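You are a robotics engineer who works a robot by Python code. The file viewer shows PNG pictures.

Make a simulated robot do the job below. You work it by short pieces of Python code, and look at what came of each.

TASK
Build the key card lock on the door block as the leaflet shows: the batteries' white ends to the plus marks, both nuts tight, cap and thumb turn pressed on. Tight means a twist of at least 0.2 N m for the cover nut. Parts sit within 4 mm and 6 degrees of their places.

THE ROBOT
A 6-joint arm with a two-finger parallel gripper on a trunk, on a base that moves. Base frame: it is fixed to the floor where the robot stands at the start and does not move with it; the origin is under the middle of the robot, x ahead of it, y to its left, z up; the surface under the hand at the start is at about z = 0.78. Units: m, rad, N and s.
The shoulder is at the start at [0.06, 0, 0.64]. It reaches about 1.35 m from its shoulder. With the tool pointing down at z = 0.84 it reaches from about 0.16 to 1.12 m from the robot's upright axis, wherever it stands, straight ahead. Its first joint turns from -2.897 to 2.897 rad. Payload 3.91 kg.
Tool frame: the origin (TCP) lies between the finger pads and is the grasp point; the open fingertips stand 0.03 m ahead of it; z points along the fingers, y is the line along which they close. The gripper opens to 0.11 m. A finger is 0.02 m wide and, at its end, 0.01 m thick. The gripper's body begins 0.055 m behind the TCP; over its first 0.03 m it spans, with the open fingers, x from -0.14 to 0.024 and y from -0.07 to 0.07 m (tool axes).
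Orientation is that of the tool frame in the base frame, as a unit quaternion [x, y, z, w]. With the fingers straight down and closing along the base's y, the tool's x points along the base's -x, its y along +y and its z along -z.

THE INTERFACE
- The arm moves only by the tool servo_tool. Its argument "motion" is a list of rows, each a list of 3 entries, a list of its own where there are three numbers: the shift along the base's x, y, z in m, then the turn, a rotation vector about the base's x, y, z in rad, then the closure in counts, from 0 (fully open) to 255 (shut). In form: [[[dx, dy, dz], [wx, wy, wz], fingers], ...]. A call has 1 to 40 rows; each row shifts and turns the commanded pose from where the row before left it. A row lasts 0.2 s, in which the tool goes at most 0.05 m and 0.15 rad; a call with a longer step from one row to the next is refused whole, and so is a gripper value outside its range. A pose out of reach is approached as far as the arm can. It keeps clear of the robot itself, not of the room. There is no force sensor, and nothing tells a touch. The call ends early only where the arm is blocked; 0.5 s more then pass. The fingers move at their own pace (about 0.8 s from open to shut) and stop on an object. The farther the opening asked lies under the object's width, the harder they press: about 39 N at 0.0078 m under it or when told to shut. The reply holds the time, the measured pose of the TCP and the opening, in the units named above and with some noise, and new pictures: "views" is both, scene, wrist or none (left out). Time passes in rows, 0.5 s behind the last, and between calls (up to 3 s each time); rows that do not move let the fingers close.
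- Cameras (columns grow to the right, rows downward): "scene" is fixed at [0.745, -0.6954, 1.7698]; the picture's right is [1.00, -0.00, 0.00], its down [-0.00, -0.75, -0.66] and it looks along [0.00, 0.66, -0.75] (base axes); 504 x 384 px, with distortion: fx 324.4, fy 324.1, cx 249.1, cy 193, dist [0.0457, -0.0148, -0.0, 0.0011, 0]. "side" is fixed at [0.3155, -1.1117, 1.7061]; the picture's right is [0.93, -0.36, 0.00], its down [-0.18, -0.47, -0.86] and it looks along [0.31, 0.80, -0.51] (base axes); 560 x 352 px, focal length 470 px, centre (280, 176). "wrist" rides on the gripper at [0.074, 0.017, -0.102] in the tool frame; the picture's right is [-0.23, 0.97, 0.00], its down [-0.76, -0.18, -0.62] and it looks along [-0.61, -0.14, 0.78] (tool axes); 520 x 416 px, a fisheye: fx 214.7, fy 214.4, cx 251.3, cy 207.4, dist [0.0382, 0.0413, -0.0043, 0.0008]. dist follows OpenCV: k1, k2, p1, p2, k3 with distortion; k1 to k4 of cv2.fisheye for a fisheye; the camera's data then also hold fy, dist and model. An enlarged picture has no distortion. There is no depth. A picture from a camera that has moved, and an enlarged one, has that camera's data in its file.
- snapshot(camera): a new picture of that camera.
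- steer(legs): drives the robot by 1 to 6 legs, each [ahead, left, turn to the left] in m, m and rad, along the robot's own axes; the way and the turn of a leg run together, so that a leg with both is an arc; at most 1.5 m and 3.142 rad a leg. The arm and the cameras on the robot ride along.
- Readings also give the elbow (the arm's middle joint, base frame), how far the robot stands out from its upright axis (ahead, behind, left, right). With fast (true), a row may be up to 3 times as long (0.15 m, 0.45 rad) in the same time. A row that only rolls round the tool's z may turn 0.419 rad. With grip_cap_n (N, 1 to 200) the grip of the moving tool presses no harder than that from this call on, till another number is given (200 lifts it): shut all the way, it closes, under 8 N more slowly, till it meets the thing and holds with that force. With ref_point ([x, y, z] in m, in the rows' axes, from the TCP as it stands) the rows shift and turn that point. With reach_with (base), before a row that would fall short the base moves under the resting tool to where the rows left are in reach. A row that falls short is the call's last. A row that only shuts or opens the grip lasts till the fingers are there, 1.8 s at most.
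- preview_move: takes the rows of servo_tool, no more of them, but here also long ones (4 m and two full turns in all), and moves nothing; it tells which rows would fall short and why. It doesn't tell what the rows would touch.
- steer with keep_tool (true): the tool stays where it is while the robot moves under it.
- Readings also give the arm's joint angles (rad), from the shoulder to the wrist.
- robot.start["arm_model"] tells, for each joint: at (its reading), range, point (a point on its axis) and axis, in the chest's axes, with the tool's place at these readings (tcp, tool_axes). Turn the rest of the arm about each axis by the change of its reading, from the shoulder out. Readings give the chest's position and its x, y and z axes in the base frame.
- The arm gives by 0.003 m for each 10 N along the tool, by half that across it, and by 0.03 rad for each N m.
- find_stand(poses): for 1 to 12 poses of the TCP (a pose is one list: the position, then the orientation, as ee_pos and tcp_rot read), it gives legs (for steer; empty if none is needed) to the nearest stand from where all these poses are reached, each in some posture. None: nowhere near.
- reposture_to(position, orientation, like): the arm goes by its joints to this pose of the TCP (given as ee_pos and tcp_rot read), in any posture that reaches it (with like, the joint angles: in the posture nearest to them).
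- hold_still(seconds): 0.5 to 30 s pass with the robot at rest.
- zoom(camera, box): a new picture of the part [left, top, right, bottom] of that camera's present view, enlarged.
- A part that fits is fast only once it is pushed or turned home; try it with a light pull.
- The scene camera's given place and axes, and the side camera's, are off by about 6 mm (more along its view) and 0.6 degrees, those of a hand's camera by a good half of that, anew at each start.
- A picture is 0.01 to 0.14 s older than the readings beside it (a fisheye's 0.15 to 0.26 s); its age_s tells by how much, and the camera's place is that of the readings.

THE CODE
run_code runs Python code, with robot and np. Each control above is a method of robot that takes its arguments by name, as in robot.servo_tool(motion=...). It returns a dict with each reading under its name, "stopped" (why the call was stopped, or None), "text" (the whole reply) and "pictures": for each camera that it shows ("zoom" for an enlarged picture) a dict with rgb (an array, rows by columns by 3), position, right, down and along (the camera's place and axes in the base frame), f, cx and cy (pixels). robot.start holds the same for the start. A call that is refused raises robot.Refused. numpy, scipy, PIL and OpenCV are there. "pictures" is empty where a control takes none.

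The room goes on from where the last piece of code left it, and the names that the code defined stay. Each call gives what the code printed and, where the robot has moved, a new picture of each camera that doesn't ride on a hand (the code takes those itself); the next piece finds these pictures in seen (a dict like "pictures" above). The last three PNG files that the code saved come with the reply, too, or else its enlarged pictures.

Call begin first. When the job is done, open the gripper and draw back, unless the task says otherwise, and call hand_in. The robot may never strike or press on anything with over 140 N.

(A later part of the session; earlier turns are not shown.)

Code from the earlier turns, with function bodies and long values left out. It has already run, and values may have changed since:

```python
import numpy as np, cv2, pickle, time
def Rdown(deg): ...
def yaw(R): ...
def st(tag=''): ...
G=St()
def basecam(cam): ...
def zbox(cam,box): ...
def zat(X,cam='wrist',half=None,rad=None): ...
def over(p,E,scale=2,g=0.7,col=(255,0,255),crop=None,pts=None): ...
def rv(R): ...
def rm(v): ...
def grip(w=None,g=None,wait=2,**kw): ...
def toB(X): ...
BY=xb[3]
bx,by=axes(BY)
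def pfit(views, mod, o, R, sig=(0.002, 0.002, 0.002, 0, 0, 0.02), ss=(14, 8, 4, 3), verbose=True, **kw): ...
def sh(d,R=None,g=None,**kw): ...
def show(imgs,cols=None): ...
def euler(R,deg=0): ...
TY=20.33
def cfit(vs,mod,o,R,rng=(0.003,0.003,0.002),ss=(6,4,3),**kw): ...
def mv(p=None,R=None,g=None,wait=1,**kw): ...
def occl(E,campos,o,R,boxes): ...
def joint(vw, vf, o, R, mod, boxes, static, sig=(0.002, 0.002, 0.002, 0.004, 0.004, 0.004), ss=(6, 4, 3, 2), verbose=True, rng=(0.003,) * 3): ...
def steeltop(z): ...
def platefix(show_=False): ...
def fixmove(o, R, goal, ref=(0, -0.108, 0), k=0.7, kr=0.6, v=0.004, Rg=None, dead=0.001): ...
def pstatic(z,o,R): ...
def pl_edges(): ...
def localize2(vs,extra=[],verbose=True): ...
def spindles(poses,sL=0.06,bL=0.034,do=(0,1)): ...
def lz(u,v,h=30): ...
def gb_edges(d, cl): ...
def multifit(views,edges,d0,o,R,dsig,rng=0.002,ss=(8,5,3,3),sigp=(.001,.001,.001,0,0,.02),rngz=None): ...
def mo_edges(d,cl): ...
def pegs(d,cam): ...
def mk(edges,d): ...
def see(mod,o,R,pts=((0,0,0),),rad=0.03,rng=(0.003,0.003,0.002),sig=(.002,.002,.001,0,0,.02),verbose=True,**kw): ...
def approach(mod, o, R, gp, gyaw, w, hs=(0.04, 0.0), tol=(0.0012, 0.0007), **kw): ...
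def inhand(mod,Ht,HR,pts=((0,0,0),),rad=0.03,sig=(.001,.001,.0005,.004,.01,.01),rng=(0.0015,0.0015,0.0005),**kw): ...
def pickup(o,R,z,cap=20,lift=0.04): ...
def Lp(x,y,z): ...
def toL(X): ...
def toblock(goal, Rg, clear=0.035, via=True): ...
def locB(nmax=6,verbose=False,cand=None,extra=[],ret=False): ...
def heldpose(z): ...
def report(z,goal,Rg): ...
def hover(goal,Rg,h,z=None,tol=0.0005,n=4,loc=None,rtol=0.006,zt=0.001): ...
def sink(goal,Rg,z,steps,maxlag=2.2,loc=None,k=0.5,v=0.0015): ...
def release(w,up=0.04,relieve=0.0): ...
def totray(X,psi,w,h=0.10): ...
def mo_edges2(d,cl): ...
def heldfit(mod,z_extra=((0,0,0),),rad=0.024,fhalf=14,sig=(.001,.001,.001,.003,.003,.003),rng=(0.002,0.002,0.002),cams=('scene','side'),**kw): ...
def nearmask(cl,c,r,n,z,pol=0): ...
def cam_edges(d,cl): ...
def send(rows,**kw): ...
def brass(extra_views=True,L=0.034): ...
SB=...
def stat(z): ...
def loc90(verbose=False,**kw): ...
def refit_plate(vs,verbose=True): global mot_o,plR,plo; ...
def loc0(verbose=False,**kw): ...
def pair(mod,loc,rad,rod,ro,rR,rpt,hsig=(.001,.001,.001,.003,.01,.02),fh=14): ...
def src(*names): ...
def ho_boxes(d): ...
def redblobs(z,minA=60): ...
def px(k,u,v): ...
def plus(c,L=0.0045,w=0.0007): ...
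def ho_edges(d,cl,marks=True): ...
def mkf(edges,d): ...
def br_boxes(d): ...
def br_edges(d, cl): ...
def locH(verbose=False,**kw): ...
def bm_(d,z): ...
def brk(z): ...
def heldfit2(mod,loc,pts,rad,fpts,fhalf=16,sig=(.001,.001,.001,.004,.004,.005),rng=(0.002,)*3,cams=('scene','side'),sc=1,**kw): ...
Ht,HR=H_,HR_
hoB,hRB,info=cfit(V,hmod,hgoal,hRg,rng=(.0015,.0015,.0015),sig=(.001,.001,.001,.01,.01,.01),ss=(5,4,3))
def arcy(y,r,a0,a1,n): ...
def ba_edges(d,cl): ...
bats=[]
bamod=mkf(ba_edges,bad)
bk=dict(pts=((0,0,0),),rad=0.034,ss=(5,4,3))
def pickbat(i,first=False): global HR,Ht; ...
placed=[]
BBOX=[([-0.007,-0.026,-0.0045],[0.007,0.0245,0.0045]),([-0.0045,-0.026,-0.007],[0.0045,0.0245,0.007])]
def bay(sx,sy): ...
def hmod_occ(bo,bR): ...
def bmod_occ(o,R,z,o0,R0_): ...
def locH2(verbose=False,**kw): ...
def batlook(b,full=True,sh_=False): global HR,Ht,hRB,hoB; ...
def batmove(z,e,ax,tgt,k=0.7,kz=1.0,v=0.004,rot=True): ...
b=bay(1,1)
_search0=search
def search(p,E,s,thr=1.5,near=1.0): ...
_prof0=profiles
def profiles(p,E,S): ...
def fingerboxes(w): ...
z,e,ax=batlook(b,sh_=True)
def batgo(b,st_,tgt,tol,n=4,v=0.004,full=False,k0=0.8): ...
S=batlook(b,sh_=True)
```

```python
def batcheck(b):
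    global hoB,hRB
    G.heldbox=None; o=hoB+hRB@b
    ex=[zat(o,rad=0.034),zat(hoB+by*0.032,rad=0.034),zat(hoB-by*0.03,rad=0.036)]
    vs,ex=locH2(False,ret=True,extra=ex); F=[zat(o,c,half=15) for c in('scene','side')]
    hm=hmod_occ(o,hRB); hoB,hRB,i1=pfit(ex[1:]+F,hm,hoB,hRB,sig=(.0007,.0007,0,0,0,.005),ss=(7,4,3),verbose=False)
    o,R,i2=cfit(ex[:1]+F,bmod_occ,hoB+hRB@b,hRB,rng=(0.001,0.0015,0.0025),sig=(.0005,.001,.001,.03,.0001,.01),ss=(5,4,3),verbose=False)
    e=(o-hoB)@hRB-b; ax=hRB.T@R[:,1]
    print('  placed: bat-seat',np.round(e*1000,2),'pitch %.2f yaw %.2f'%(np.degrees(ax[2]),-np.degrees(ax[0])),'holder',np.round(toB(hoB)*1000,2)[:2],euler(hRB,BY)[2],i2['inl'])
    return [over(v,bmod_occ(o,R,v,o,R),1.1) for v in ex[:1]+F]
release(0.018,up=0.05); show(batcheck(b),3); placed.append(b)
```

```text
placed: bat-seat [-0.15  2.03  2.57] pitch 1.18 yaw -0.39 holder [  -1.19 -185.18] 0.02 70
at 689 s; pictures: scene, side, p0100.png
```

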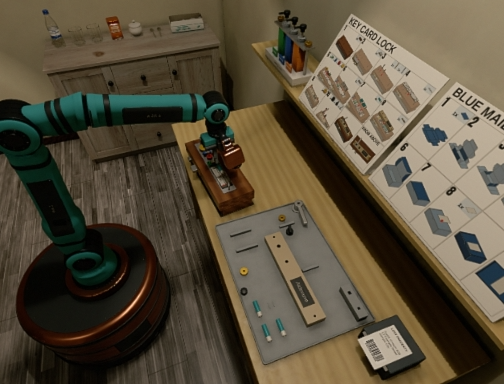

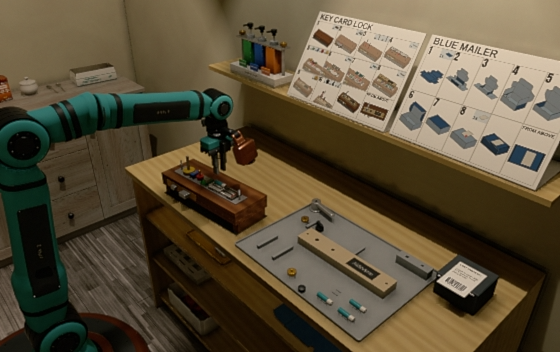

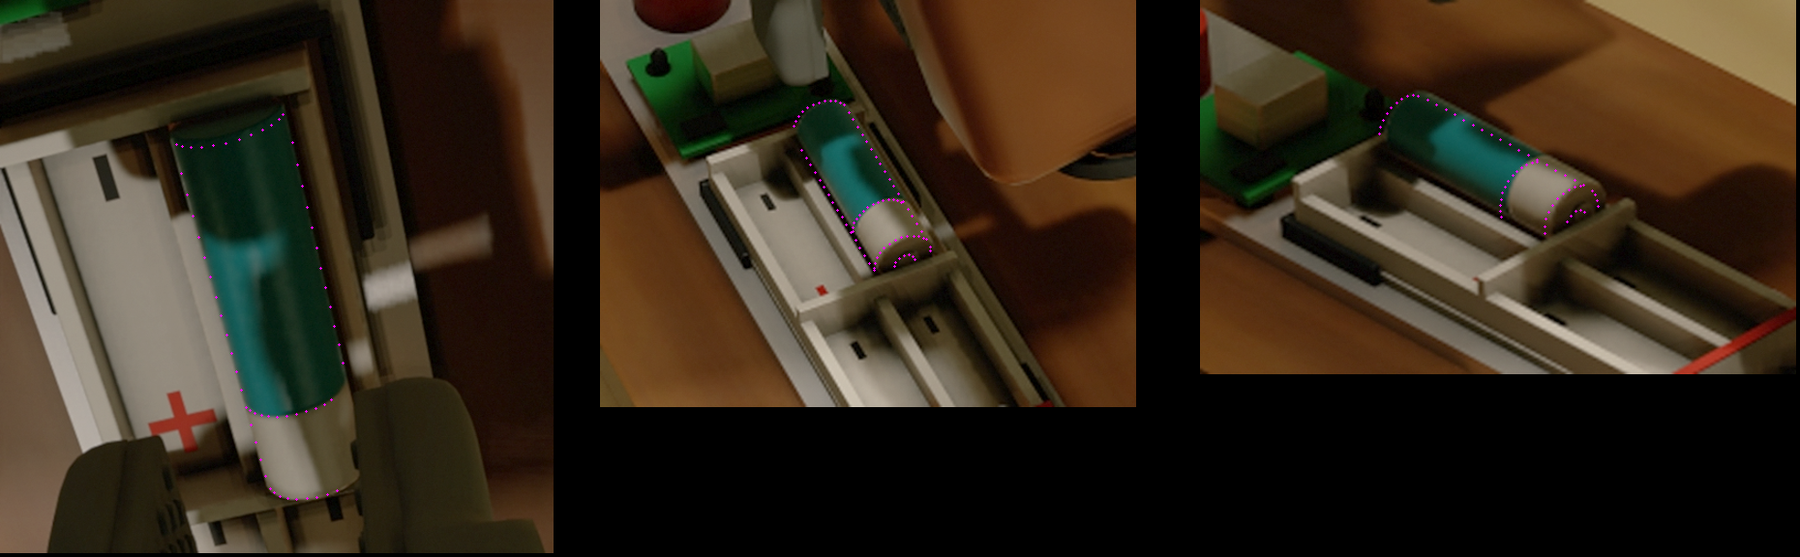

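```python
placed.clear()
def batfit(b,dz=0.004,rad=0.034):
    o=hoB+hRB@(b+[0,0,dz])
    vs,ex=locH2(True,ret=True,extra=[zat(o,rad=rad)]); F=[zat(o,c,half=13) for c in('scene','side')]
    o,R,i2=cfit(ex+F,bmod_occ,o,hRB,rng=(0.001,0.0015,0.003),sig=(.0005,.001,.001,.03,.0001,.01),ss=(5,4,3),verbose=True)
    e=(o-hoB)@hRB-b; ax=hRB.T@R[:,1]
    print('  bat-seat',np.round(e*1000,2),'pitch %.2f yaw %.2f'%(np.degrees(ax[2]),-np.degrees(ax[0])))
    return o,R,ex+F
o,R,V=batfit(b)
show([over(v,bmod_occ(o,R,v,o,R),1.1,0.5) for v in V]+[over(v,None,1.1,0.5) for v in V],3)
```

```text
loc 277/292 med 0.19 corr [-0.94  0.44  0.52  0.04  0.32 -0.22] tool in B [   8.45 -157.85   96.5 ] [  0.46   0.7  -90.59]
  fit 170/226/236 med 0.52  shift mm [-0.01 -0.09  0.06] rot deg [ 0.7   0.   -0.14] sd [0.02 0.03 0.04]
  bat-seat [0.07 0.15 4.56] pitch 0.63 yaw -0.14
at 689 s; pictures: p0101.png
```

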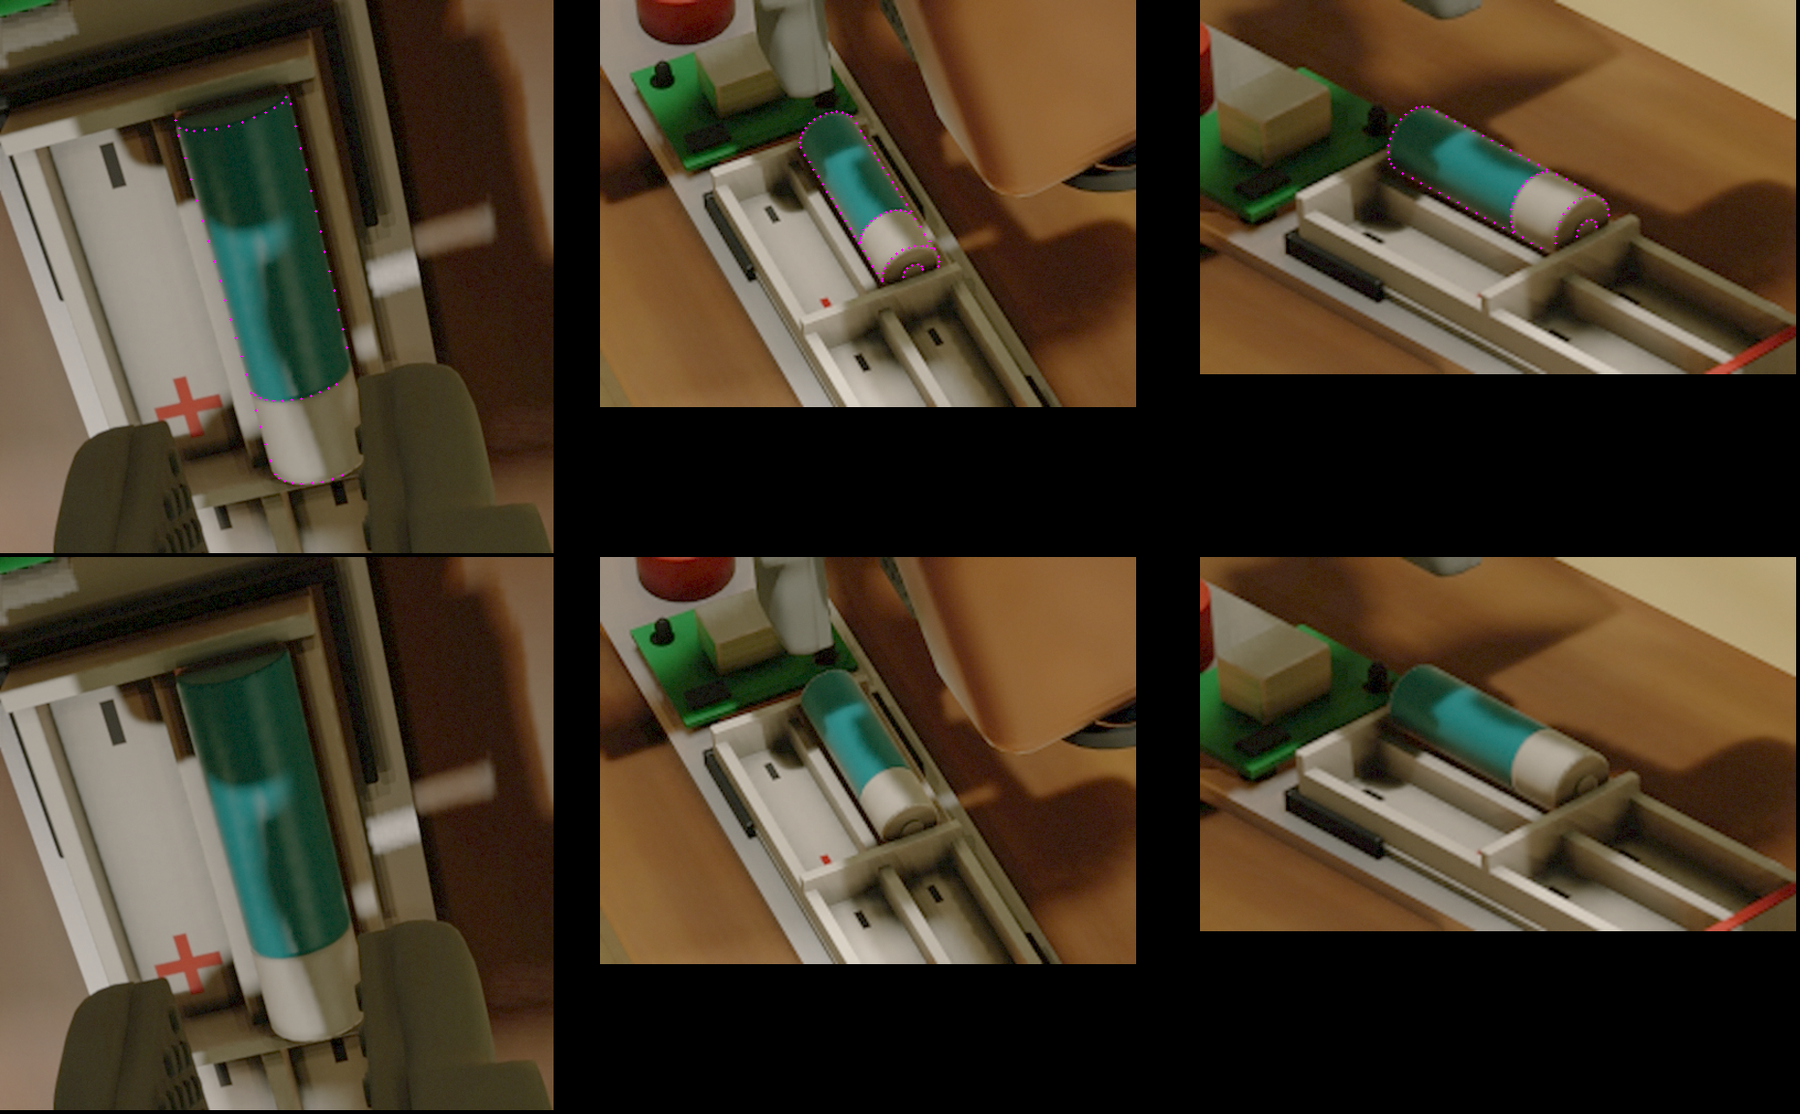

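```python
L1=zbox('side',[308,12,378,56]); L2=zbox('side',[368,18,438,62]); L3=zbox('side',[298,44,368,88]); L4=zbox('side',[358,50,428,94]); L5=zbox('side',[286,72,356,116]); L6=zbox('side',[346,80,416,124])
show([over(v,None,1.3,0.9) for v in (L1,L2,L3,L4,L5,L6)],2)
```

```text
at 689 s; pictures: p0102.png
```

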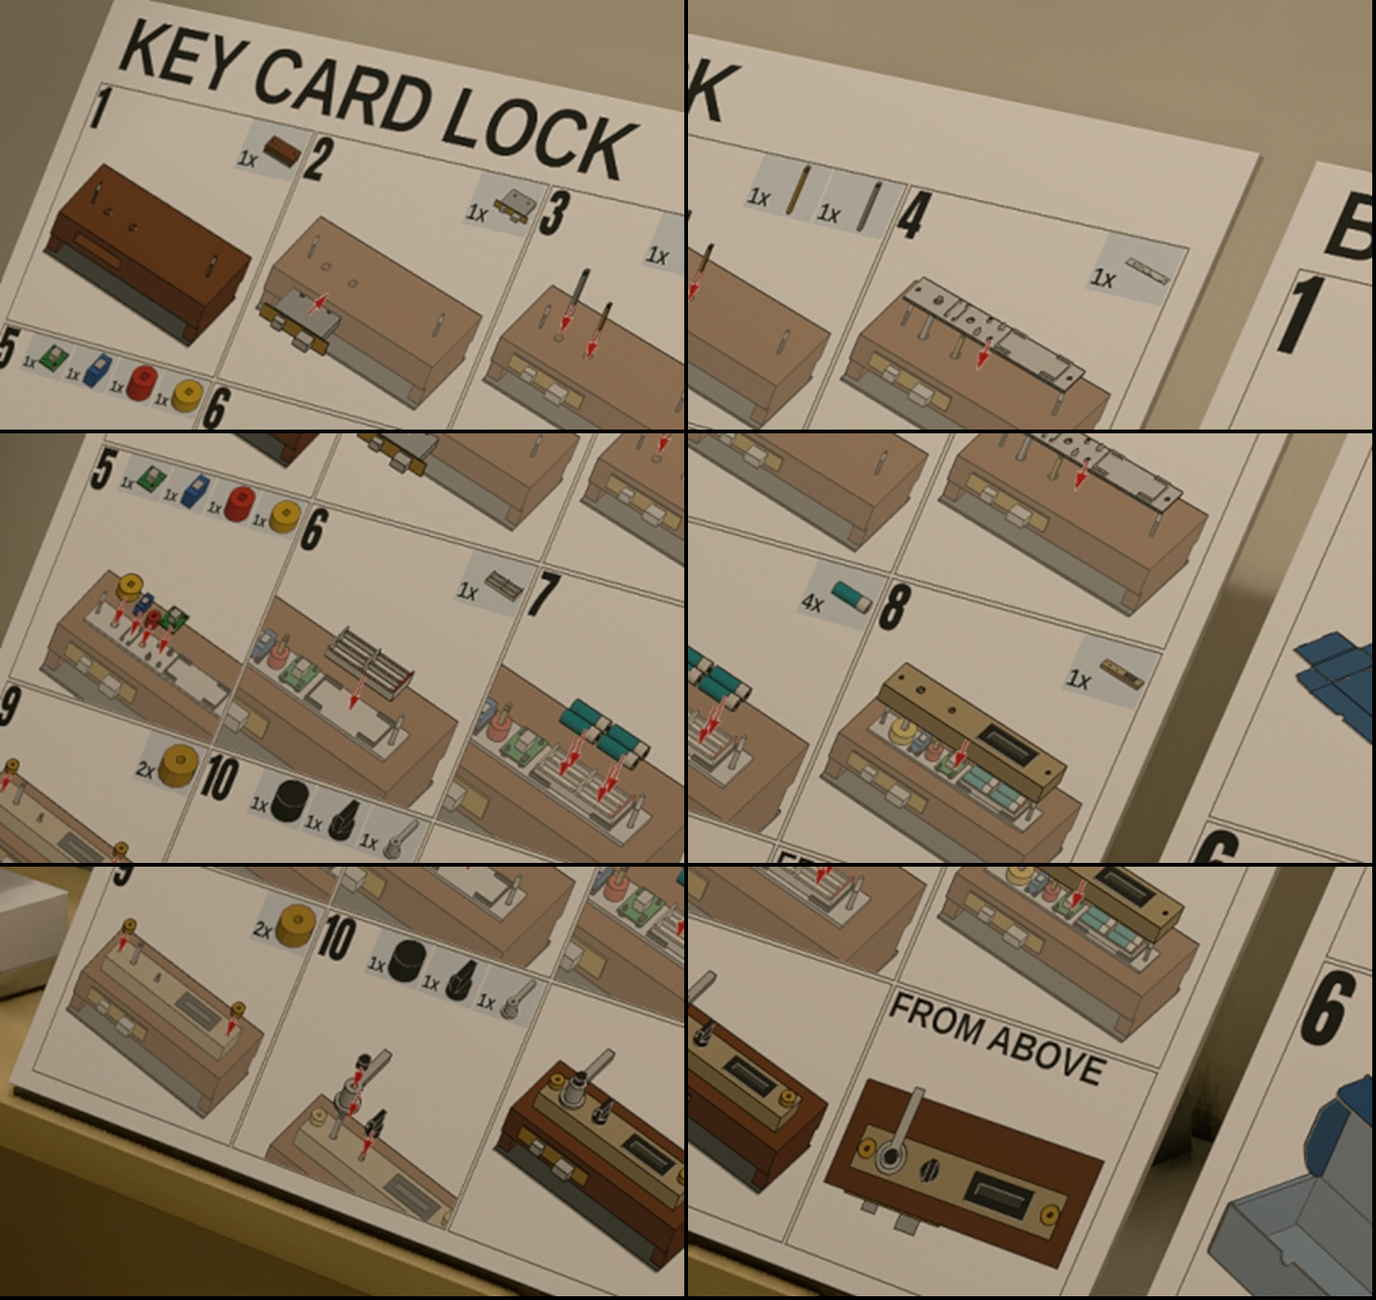

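```python
def tipH(verbose=False):
    z=locH2(verbose); t=(z['tp']+z['tRe']@[0,0,0.03]-hoB)@hRB; print('   tip in holder',np.round(t*1000,2),'lag %.1f'%((z['tp']-G.cp)[2]*1000),'read z %.1f'%((G.pos[2]-0.03-hoB[2])*1000)); return z,t
grip(g=255,wait=1,grip_cap_n=20)
z,t=tipH(); sh(hRB@(np.array([b[0],b[1]-0.0007,0.027])-t),v=0.01,wait=2); z,t=tipH()
G.maxlag=0.014
for d in (0.004,0.003,0.002,0.002,0.002):
    sh([0,0,-d],v=0.0015,wait=1); z,t=tipH()
    if (z['tp']-G.cp)[2]>0.009: break
show([over(zat(hoB+hRB@b,c,half=14),None,1.4,0.5) for c in('scene','side')],2)
```

```text
tip in holder [10.08 27.97 62.24] lag 4.5 read z 61.9
   tip in holder [ 8.3  27.4  26.74] lag 4.3 read z 25.7
   tip in holder [ 7.86 27.47 22.74] lag 4.3 read z 22.8
   tip in holder [ 7.94 28.46 21.27] lag 5.8 read z 21.0
   tip in holder [ 7.97 27.82 20.33] lag 6.9 read z 19.5
   tip in holder [ 8.62 27.91 17.89] lag 6.4 read z 17.4
   tip in holder [ 8.04 28.54 16.35] lag 6.9 read z 15.7
at 698 s; pictures: scene, side, p0103.png
```

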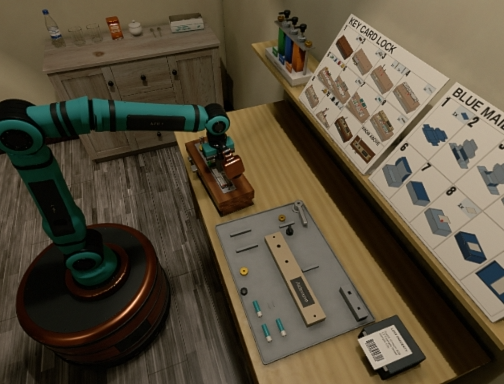

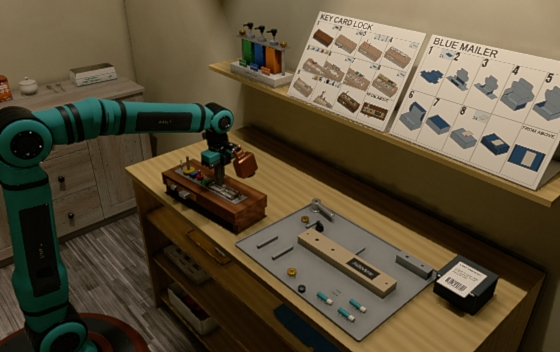

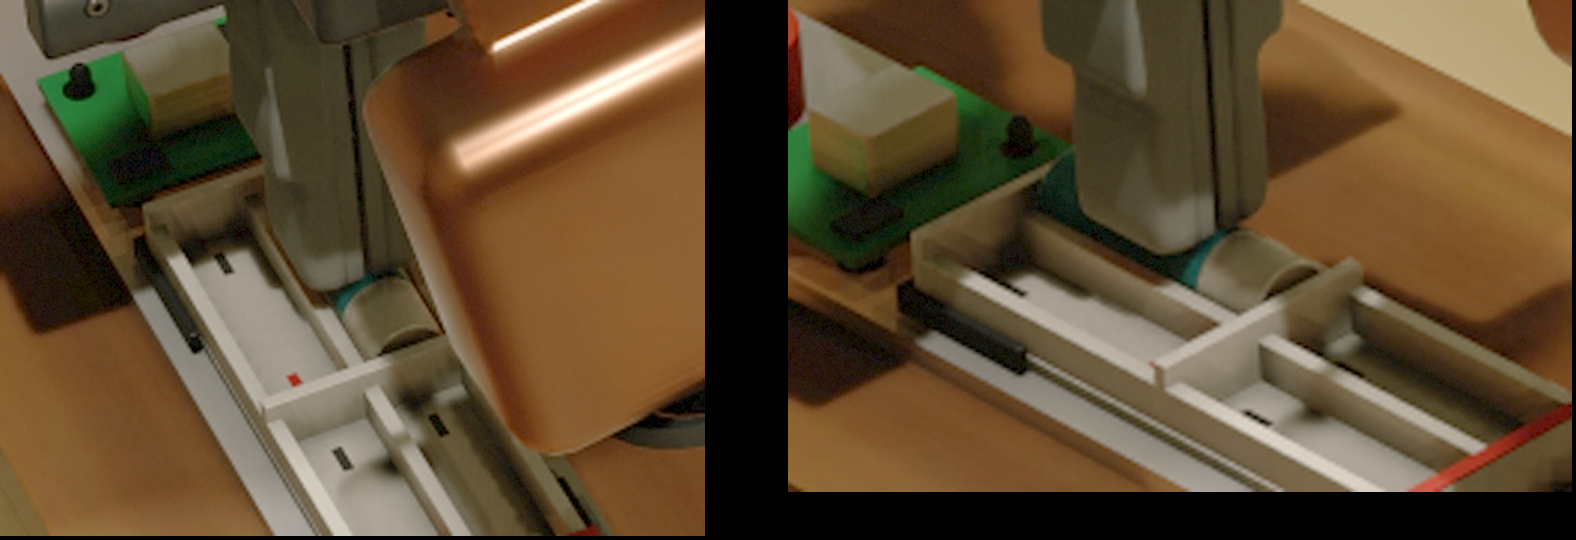

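```python
for d in (0.002,0.002):
    sh([0,0,-d],v=0.0015,wait=1); z,t=tipH()
    if (z['tp']-G.cp)[2]>0.0105: break
sh([0,0,0.012],v=0.004,wait=0); sh([0,0,0.045],v=0.015,wait=2); G.maxlag=0.0075
o,R,V=batfit(b,0.0)
show([over(v,bmod_occ(o,R,v,o,R),1.1,0.5) for v in V],3)
```

```text
tip in holder [ 8.31 27.91 16.27] lag 8.8 read z 15.6
   tip in holder [ 8.27 31.12 16.03] lag 10.6 read z 15.4
  loc 296/308 med 0.20 corr [ 0.26  0.12 -0.25  0.21  0.56 -0.08] tool in B [   7.46 -158.82   99.56] [  0.41   0.62 -90.57]
  fit 74/145/145 med 0.93  shift mm [-0.62 -0.09  0.44] rot deg [1.25 0.   0.22] sd [0.04 0.05 0.06]
  bat-seat [ 0.52  0.76 -0.31] pitch 1.12 yaw 0.22
at 703 s; pictures: scene, side, p0104.png
```

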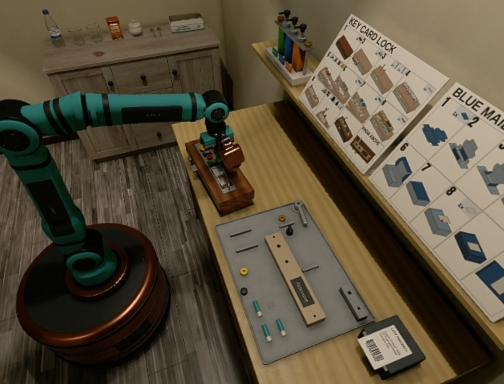

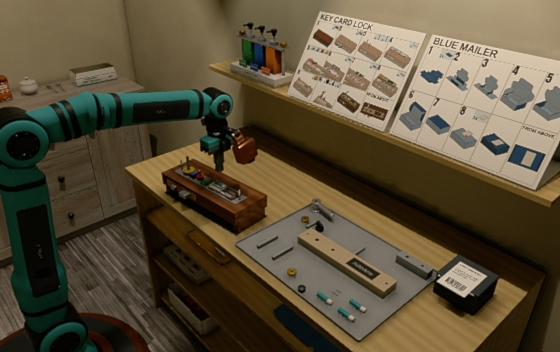

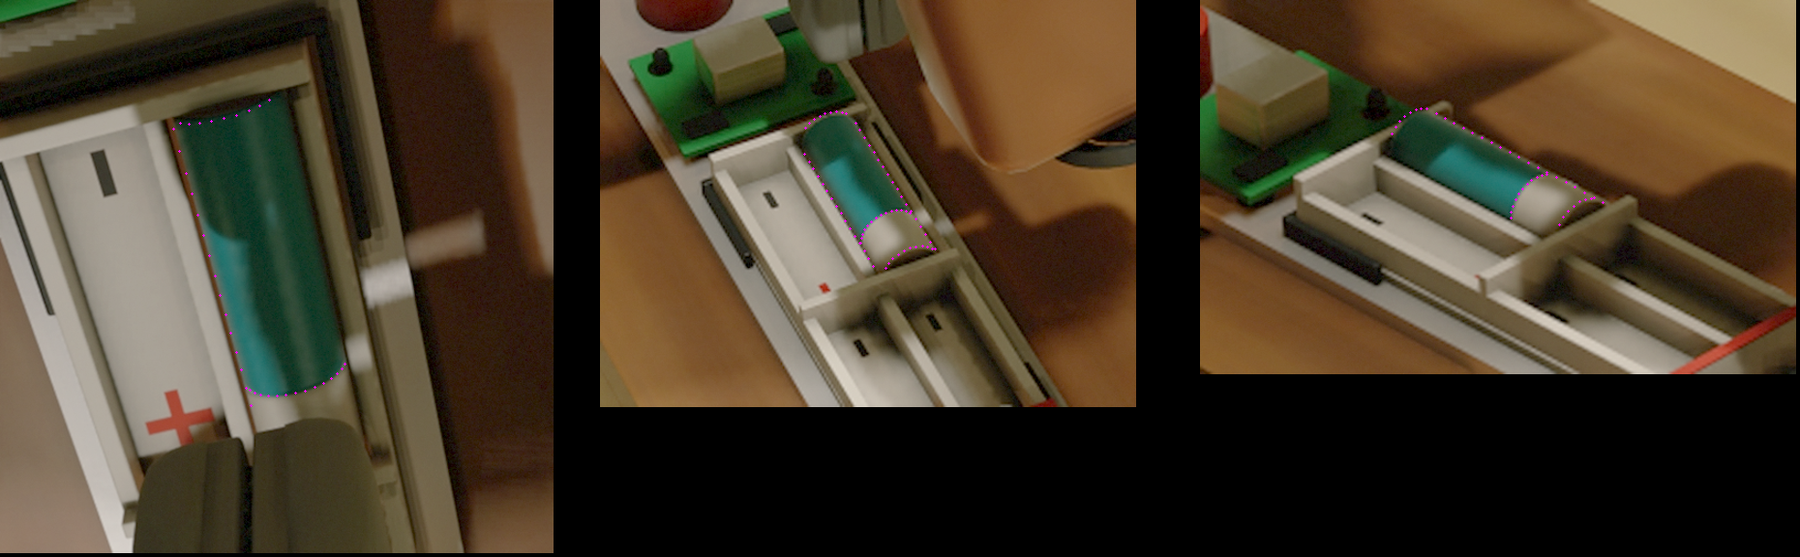

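```python
def bay(sx,sy): return np.array([sx*0.009,sy*0.0268+0.0007,0.0093])
placed.append(bay(1,1)); SB[-1]=(SB[-1][0],[SB[-1][1][0],SB[-1][1][1],SB[-1][1][2]+0.001])
show(pickbat(3),2)
```

```text
fit 71/87/90 med 0.37  shift mm [ 0.13 -0.32 -0.42] rot deg [ 0.    0.   -0.07] sd [0.03 0.1  0.21]
   grasp err (tool axes) [  0.75  -1.29 -32.76] yaw 0.36
  fit 62/87/90 med 0.46  shift mm [0.04 0.18 0.47] rot deg [ 0.    0.   -0.08] sd [0.03 0.1  0.18]
   grasp err (tool axes) [  0.9    1.32 -10.3 ] yaw -0.09
  fit 62/85/90 med 0.46  shift mm [-0.14  0.35  0.73] rot deg [0.   0.   0.02] sd [0.03 0.1  0.18]
   grasp err (tool axes) [-1.41 -0.03  0.54] yaw -0.09
 pos [ 0.8259 -0.3614  0.8182] err mm [ 0.4 -1.   1.6] yaw -69.96 roterr mrad [ 1. -1.  2.] w 0.0240 q7 0.78
gripped w 0.013
lifted w 0.013
  fit 38/51/52 med 0.24  shift mm [-0.03 -0.02  0.13] rot deg [ 0.   -0.09 -0.14] sd [0.15 0.06 0.28]
   in hand [ 0.98 -0.02 27.09] turned [-0.   -0.09 -0.14]
at 721 s; pictures: scene, side, p0105.png
```

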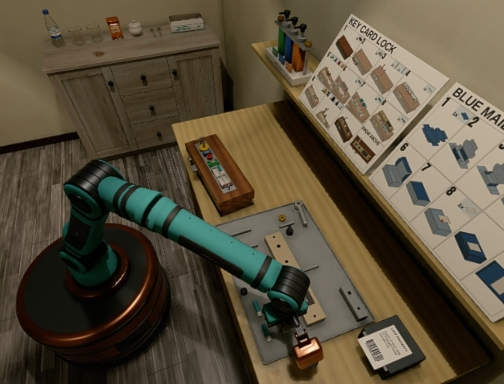

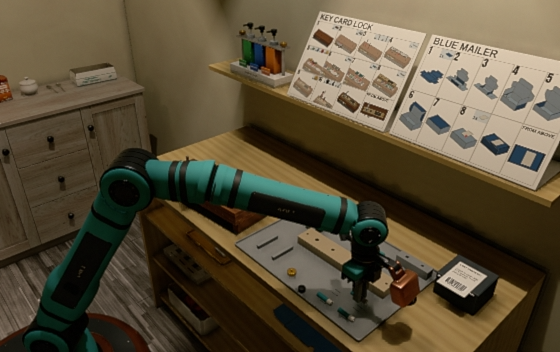

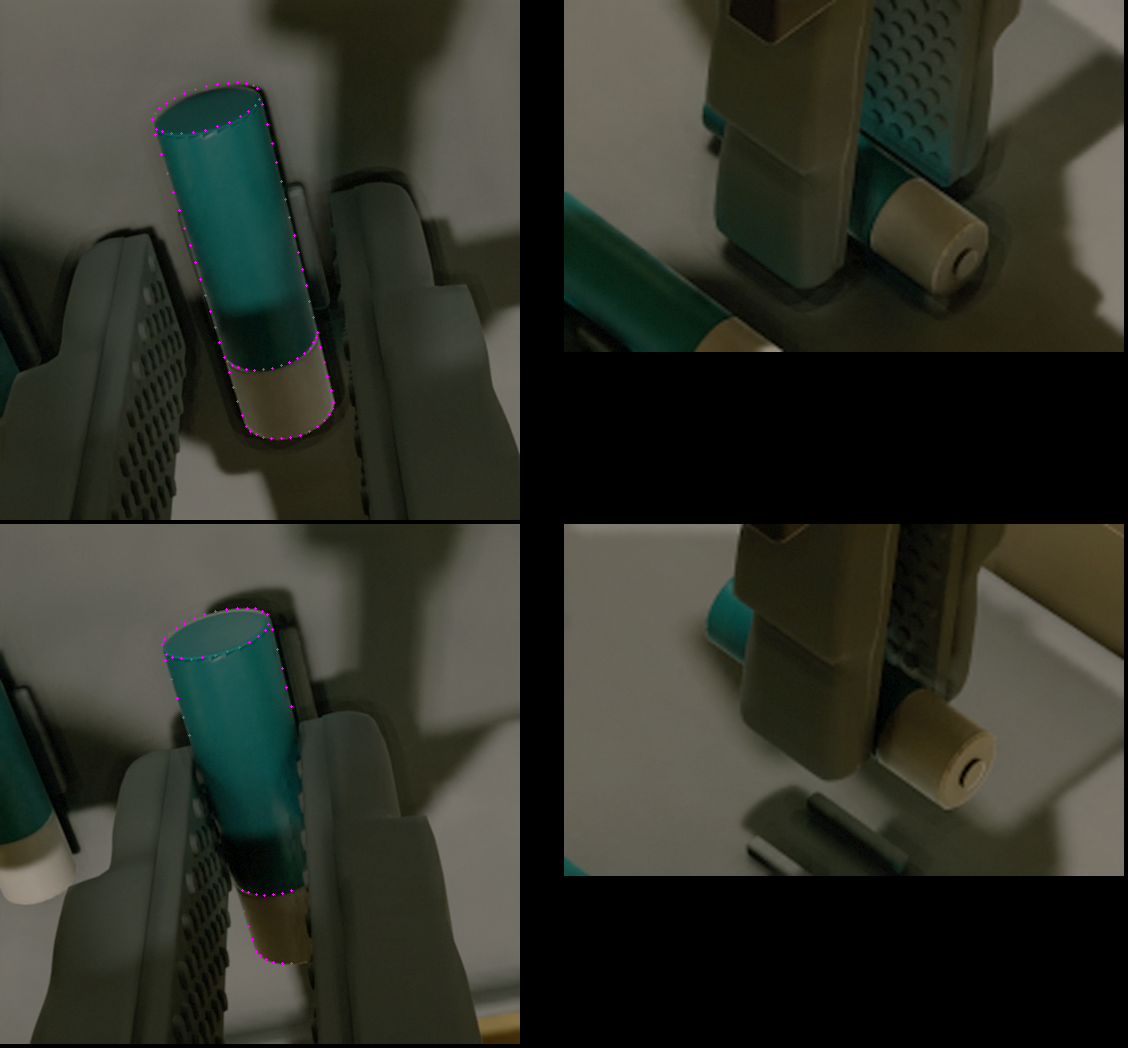

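```python
G.heldbox=BBOX
b=bay(1,-1); toblock(hoB+hRB@b,hRB,clear=0.03)
S=batlook(b)
S=batgo(b,S,(0,-0.6,14),(0.7,0.7,1.5),v=0.006,full=True)
S=batgo(b,S,(0,-0.5,9),(0.8,0.9,1.2),v=0.002,full=True)
S=batgo(b,S,(0,0,8.3),(0.7,0.45,1.4),v=0.002,full=True)
S=batlook(b,sh_=True)
```

```text
bat-seat [ 1.16 -1.64 31.23] pitch -0.26 yaw -0.32 Ht [ 0.98 -0.14 27.08] holder [  -0.88 -184.46] -0.01 lag 3.2 inl 296 89
  bat-seat [ 0.35 -1.32 14.96] pitch 0.10 yaw -0.40 Ht [ 1.05 -0.12 26.89] holder [  -0.87 -184.51] -0.01 lag 4.0 inl 272 80
  bat-seat [-0.21 -0.26 14.19] pitch -0.20 yaw -0.15 Ht [ 1.11 -0.05 26.73] holder [  -0.86 -184.5 ] -0.03 lag 3.6 inl 270 81
  bat-seat [-0.52 -0.75  7.88] pitch -0.29 yaw -0.21 Ht [ 0.82 -0.16 27.33] holder [  -0.81 -184.57] -0.02 lag 3.1 inl 242 73
  bat-seat [-0.36  0.16  8.53] pitch -0.48 yaw -0.20 Ht [ 0.79 -0.13 27.34] holder [  -0.87 -184.42] 0.0 lag 3.4 inl 246 71
  bat-seat [-0.36  0.11  8.49] pitch -0.54 yaw -0.17 Ht [ 0.77 -0.13 27.39] holder [  -0.88 -184.38] 0.01 lag 3.4 inl 243 69
at 739 s; pictures: scene, side, p0106.png
```

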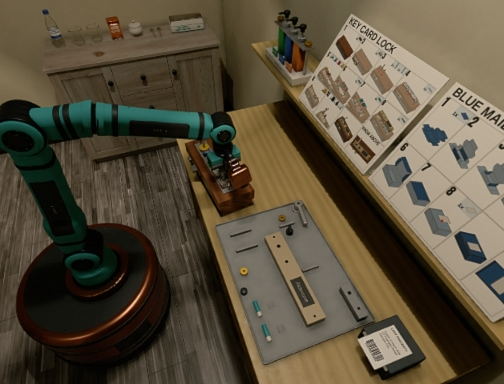

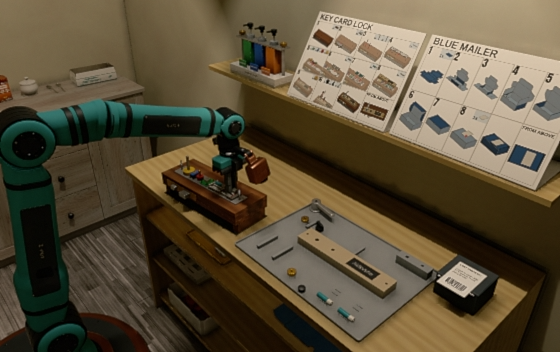

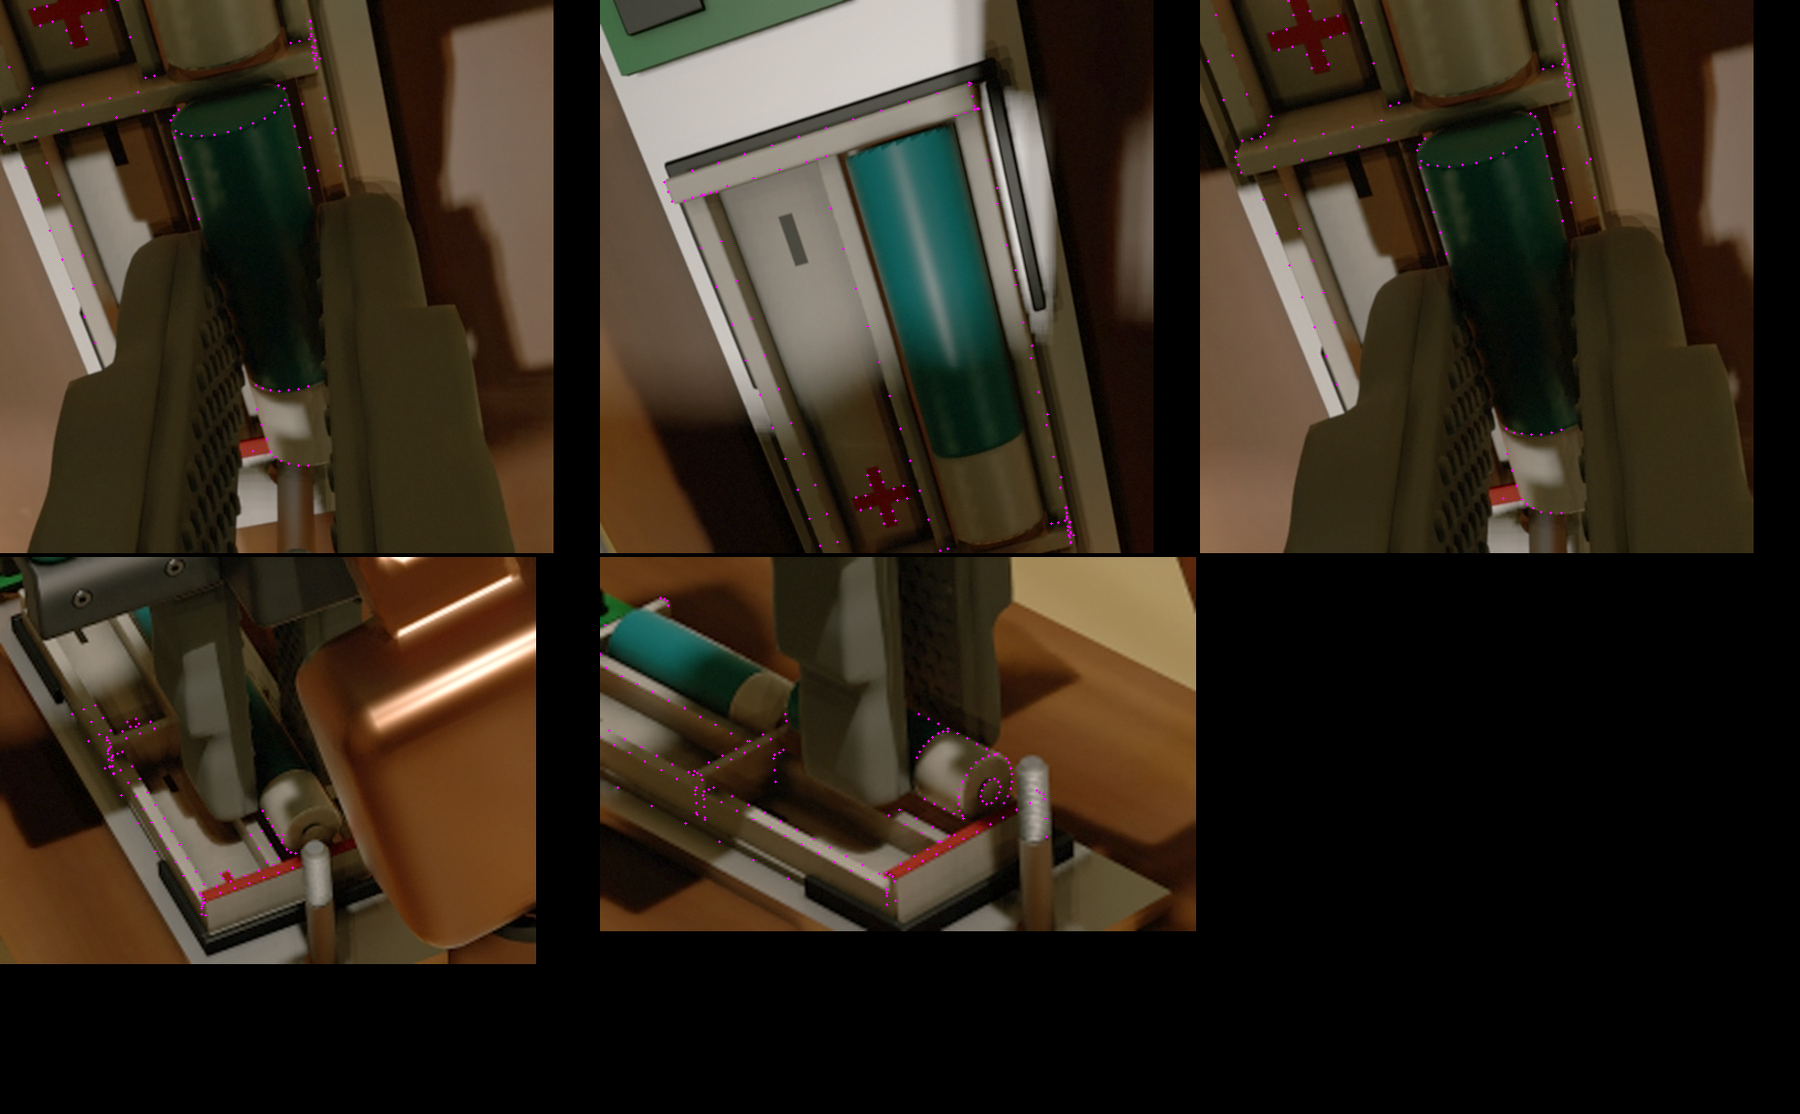

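```python
batmove(*S,(0,0.0,0.006),k=0.6,v=0.0015); S=batlook(b)
batmove(*S,(0,0.0,0.004),k=0.6,v=0.0015); S=batlook(b)
assert S[1][2]<0.0056
release(0.018,up=0.04); G.heldbox=None
o,R,V=batfit(b,0.0048)
show([over(v,bmod_occ(o,R,v,o,R),1.1,0.5) for v in V],3)
```

```text
bat-seat [-0.38 -0.09  6.48] pitch 0.16 yaw -0.19 Ht [ 0.98 -0.17 27.09] holder [  -0.87 -184.42] -0.03 lag 3.6 inl 257 62
  bat-seat [-0.08 -0.05  5.14] pitch -0.19 yaw -0.22 Ht [ 1.03 -0.12 27.17] holder [  -0.92 -184.47] -0.04 lag 4.8 inl 244 56
  loc 322/375 med 0.28 corr [ 0.4   0.1   0.64 -1.56  1.26  0.01] tool in B [  10.05 -210.61   84.9 ] [ -0.14   0.44 -90.15]
  fit 155/219/230 med 0.60  shift mm [-0.05  0.05  0.19] rot deg [-0.27 -0.   -0.12] sd [0.02 0.03 0.05]
  bat-seat [-0.47 -0.27  5.24] pitch -0.24 yaw -0.12
at 746 s; pictures: scene, side, p0107.png
```

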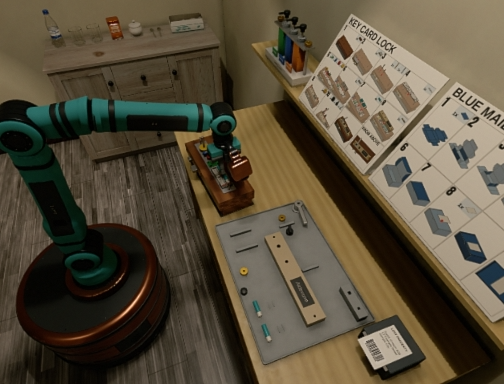

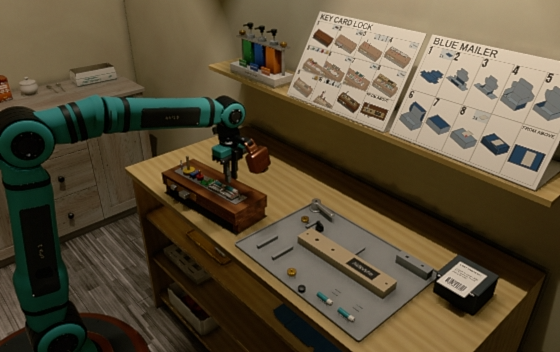

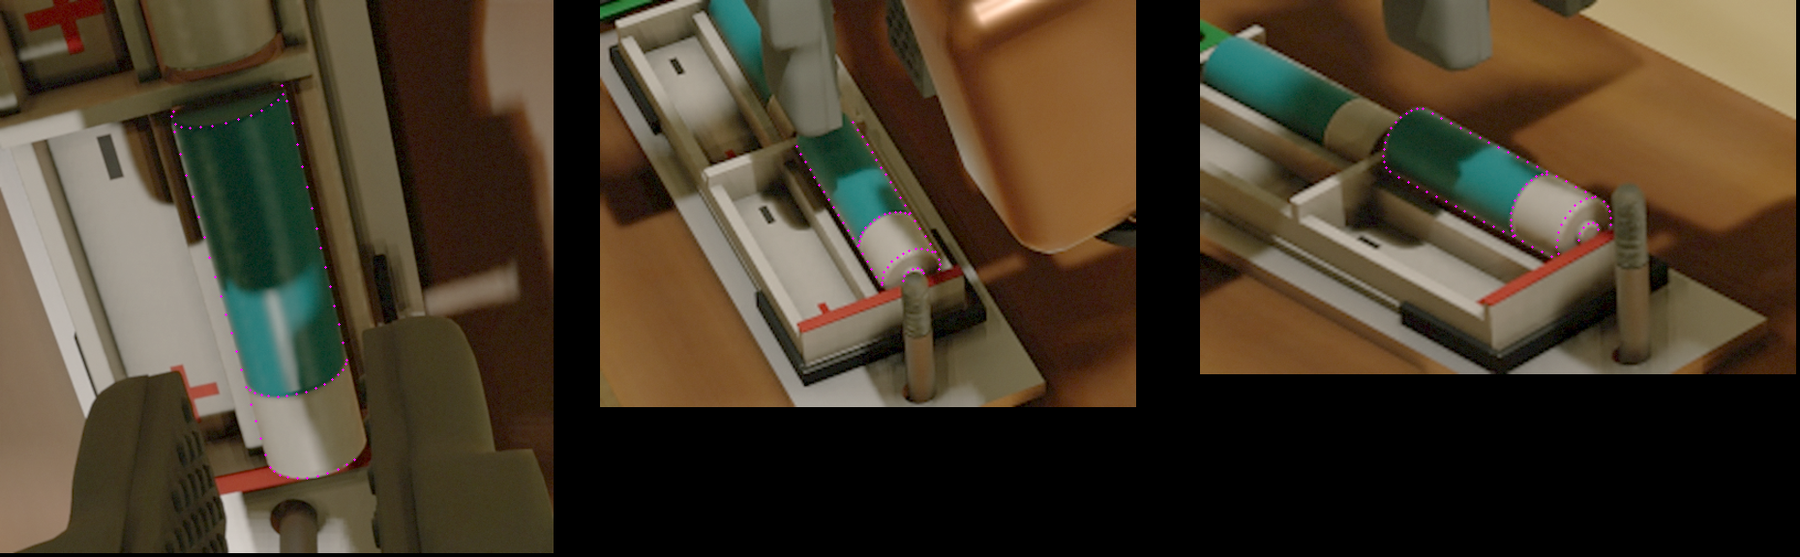

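```python
def pressbat(b,dx=0.0):
    grip(g=255,wait=1,grip_cap_n=20)
    z,t=tipH(); sh(hRB@(np.array([b[0]+dx,b[1]-0.0007,0.027])-t),rm(rv(Rdown(yaw(G.cR))@G.cR.T)),v=0.01,wait=2); z,t=tipH()
    G.maxlag=0.014
    sh([0,0,0.0225-t[2]],v=0.002,wait=1); z,t=tipH()
    for d in (0.003,0.003,0.002,0.002,0.0015,0.0015):
        sh([0,0,-d],v=0.0015,wait=1); z,t=tipH()
        if (z['tp']-G.cp)[2]>0.0088: break
    sh([0,0,0.012],v=0.004,wait=0); sh([0,0,0.045],v=0.015,wait=2); G.maxlag=0.0075
    ims=batcheck(b); placed.append(b); return ims
show(pressbat(b),3)
```

```text
tip in holder [ 10.36 -26.25  50.24] lag 3.4 read z 50.2
   tip in holder [  7.76 -25.82  28.01] lag 4.4 read z 27.0
   tip in holder [  7.83 -27.68  22.03] lag 3.9 read z 21.1
   tip in holder [  9.37 -27.67  21.37] lag 6.3 read z 20.4
   tip in holder [  8.84 -27.61  18.72] lag 6.6 read z 18.1
   tip in holder [  7.71 -27.57  16.5 ] lag 6.4 read z 17.1
   tip in holder [  8.12 -27.55  15.91] lag 7.8 read z 16.9
   tip in holder [  8.05 -27.64  16.08] lag 9.5 read z 16.7
  placed: bat-seat [ 0.09 -0.12  0.08] pitch 0.65 yaw -0.22 holder [  -1.2  -184.53] 0.0 100
at 758 s; pictures: scene, side, p0108.png
```

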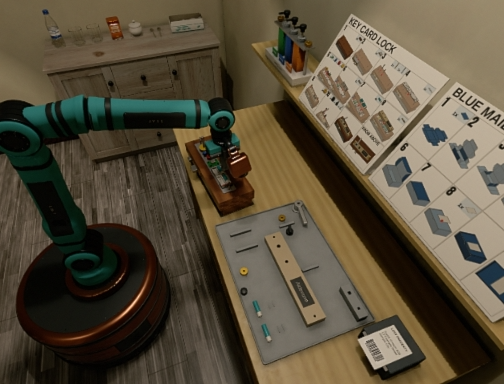

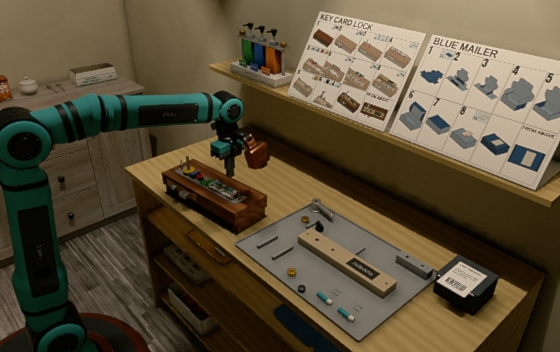

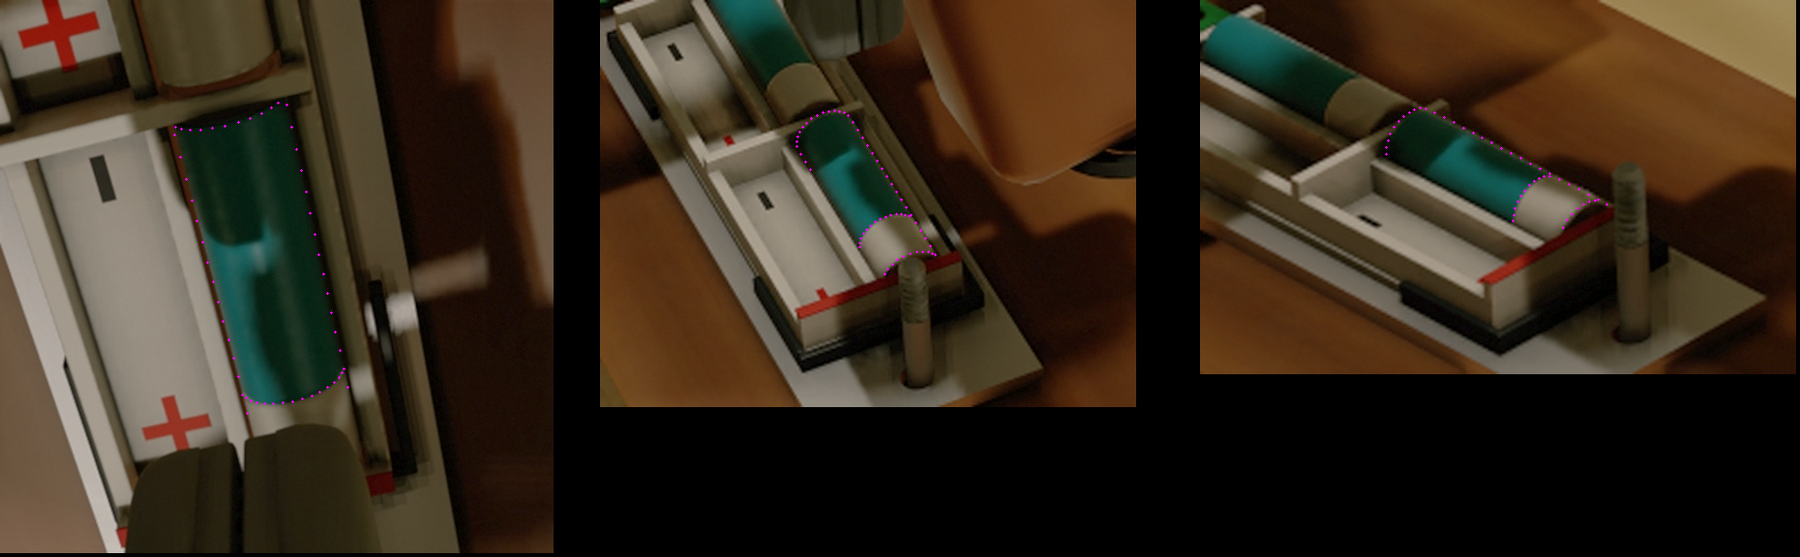

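```python
def pickbat_t(i,th=7):
    global Ht,HR
    o,R,_=bats[i]; o=o.copy(); R=R.copy(); th=np.radians(th); w=0.022
    totray(o,TY-90,w,h=0.07)
    tR=lambda R:rm(-th*R[:,1])@Rdown(np.degrees(np.arctan2(R[1,0],R[0,0]))-90)
    gp=np.array([-0.0275*np.sin(th),-0.0005,0.0275*np.cos(th)])
    mv(o+R@gp+[0,0,0.03],tR(R),wait=2,v=0.02); o,R,vs=see(bamod,o,R,**bk)
    def err():
        e=(vs[0]['tp']-(o+R@gp))@R; print('   grasp err (part axes)',np.round(e*1000,2),np.round(np.degrees(rv(vs[0]['tRe']@tR(R).T))@R,2)); return e
    def step(h,k):
        d=o+R@gp+[0,0,h]-vs[0]['tp']; d[:2]*=k; e=rv(tR(R)@vs[0]['tRe'].T); e=np.where(np.abs(e)<0.004,0,e)*0.8; sh(d,rm(e),v=0.008,wait=2)
    e=err()
    for h in(0.013,0.0005): step(h,0.8); o,R,vs=see(bamod,o,R,**bk); e=err()
    for k in range(3):
        if abs(e[0])<0.0008 and abs(e[1])<0.002 and abs(e[2])<0.0008: break
        step(0,0.6); o,R,vs=see(bamod,o,R,**bk); e=err()
    st(); im=[over(vs[0],bamod(o,R,vs[0],o,R),1),over(zat(o,'side',half=16),None,1)]
    Ht,HR=pickup(o,R,vs[0],cap=15,lift=0.03); Ht[1]=0
    Ht,HR,ims=inhand(bamod,Ht,HR,rad=0.034,sig=(.001,.0003,.001,0,.02,.005),ss=(5,4,3))
    return im+ims+[over(zat(heldpose(basecam('wrist'))[0],'side',half=16),None,1)]
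show(pickbat_t(0),2)
```

```text
fit 60/84/90 med 0.42  shift mm [-0.08  0.06  0.16] rot deg [ 0.    0.   -0.07] sd [0.04 0.09 0.2 ]
   grasp err (part axes) [ 1.78 -0.54 30.03] [-0.1   0.22  0.14]
  fit 59/83/87 med 0.49  shift mm [-0.04  0.1   0.24] rot deg [ 0.    0.   -0.01] sd [0.04 0.09 0.2 ]
   grasp err (part axes) [-1.89 -1.8  13.24] [-0.16  0.24  0.08]
  fit 58/82/86 med 0.57  shift mm [-0.07  0.3   0.51] rot deg [0. 0. 0.] sd [0.04 0.1  0.19]
   grasp err (part axes) [-0.41 -0.22  0.79] [0.37 0.04 0.07]
 pos [ 0.7531 -0.3061  0.8204] err mm [-0.2 -2.3  2.4] yaw -69.77 roterr mrad [3. 3. 0.] w 0.0221 q7 0.73
gripped w 0.013
lifted w 0.013
  fit 40/52/52 med 0.36  shift mm [ 0.38  0.12 -0.77] rot deg [ 0.    0.22 -0.39] sd [0.14 0.09 0.29]
   in hand [ 0.92 -0.13 28.07] turned [-0.    0.22 -0.39]
at 774 s; pictures: scene, side, p0109.png
```

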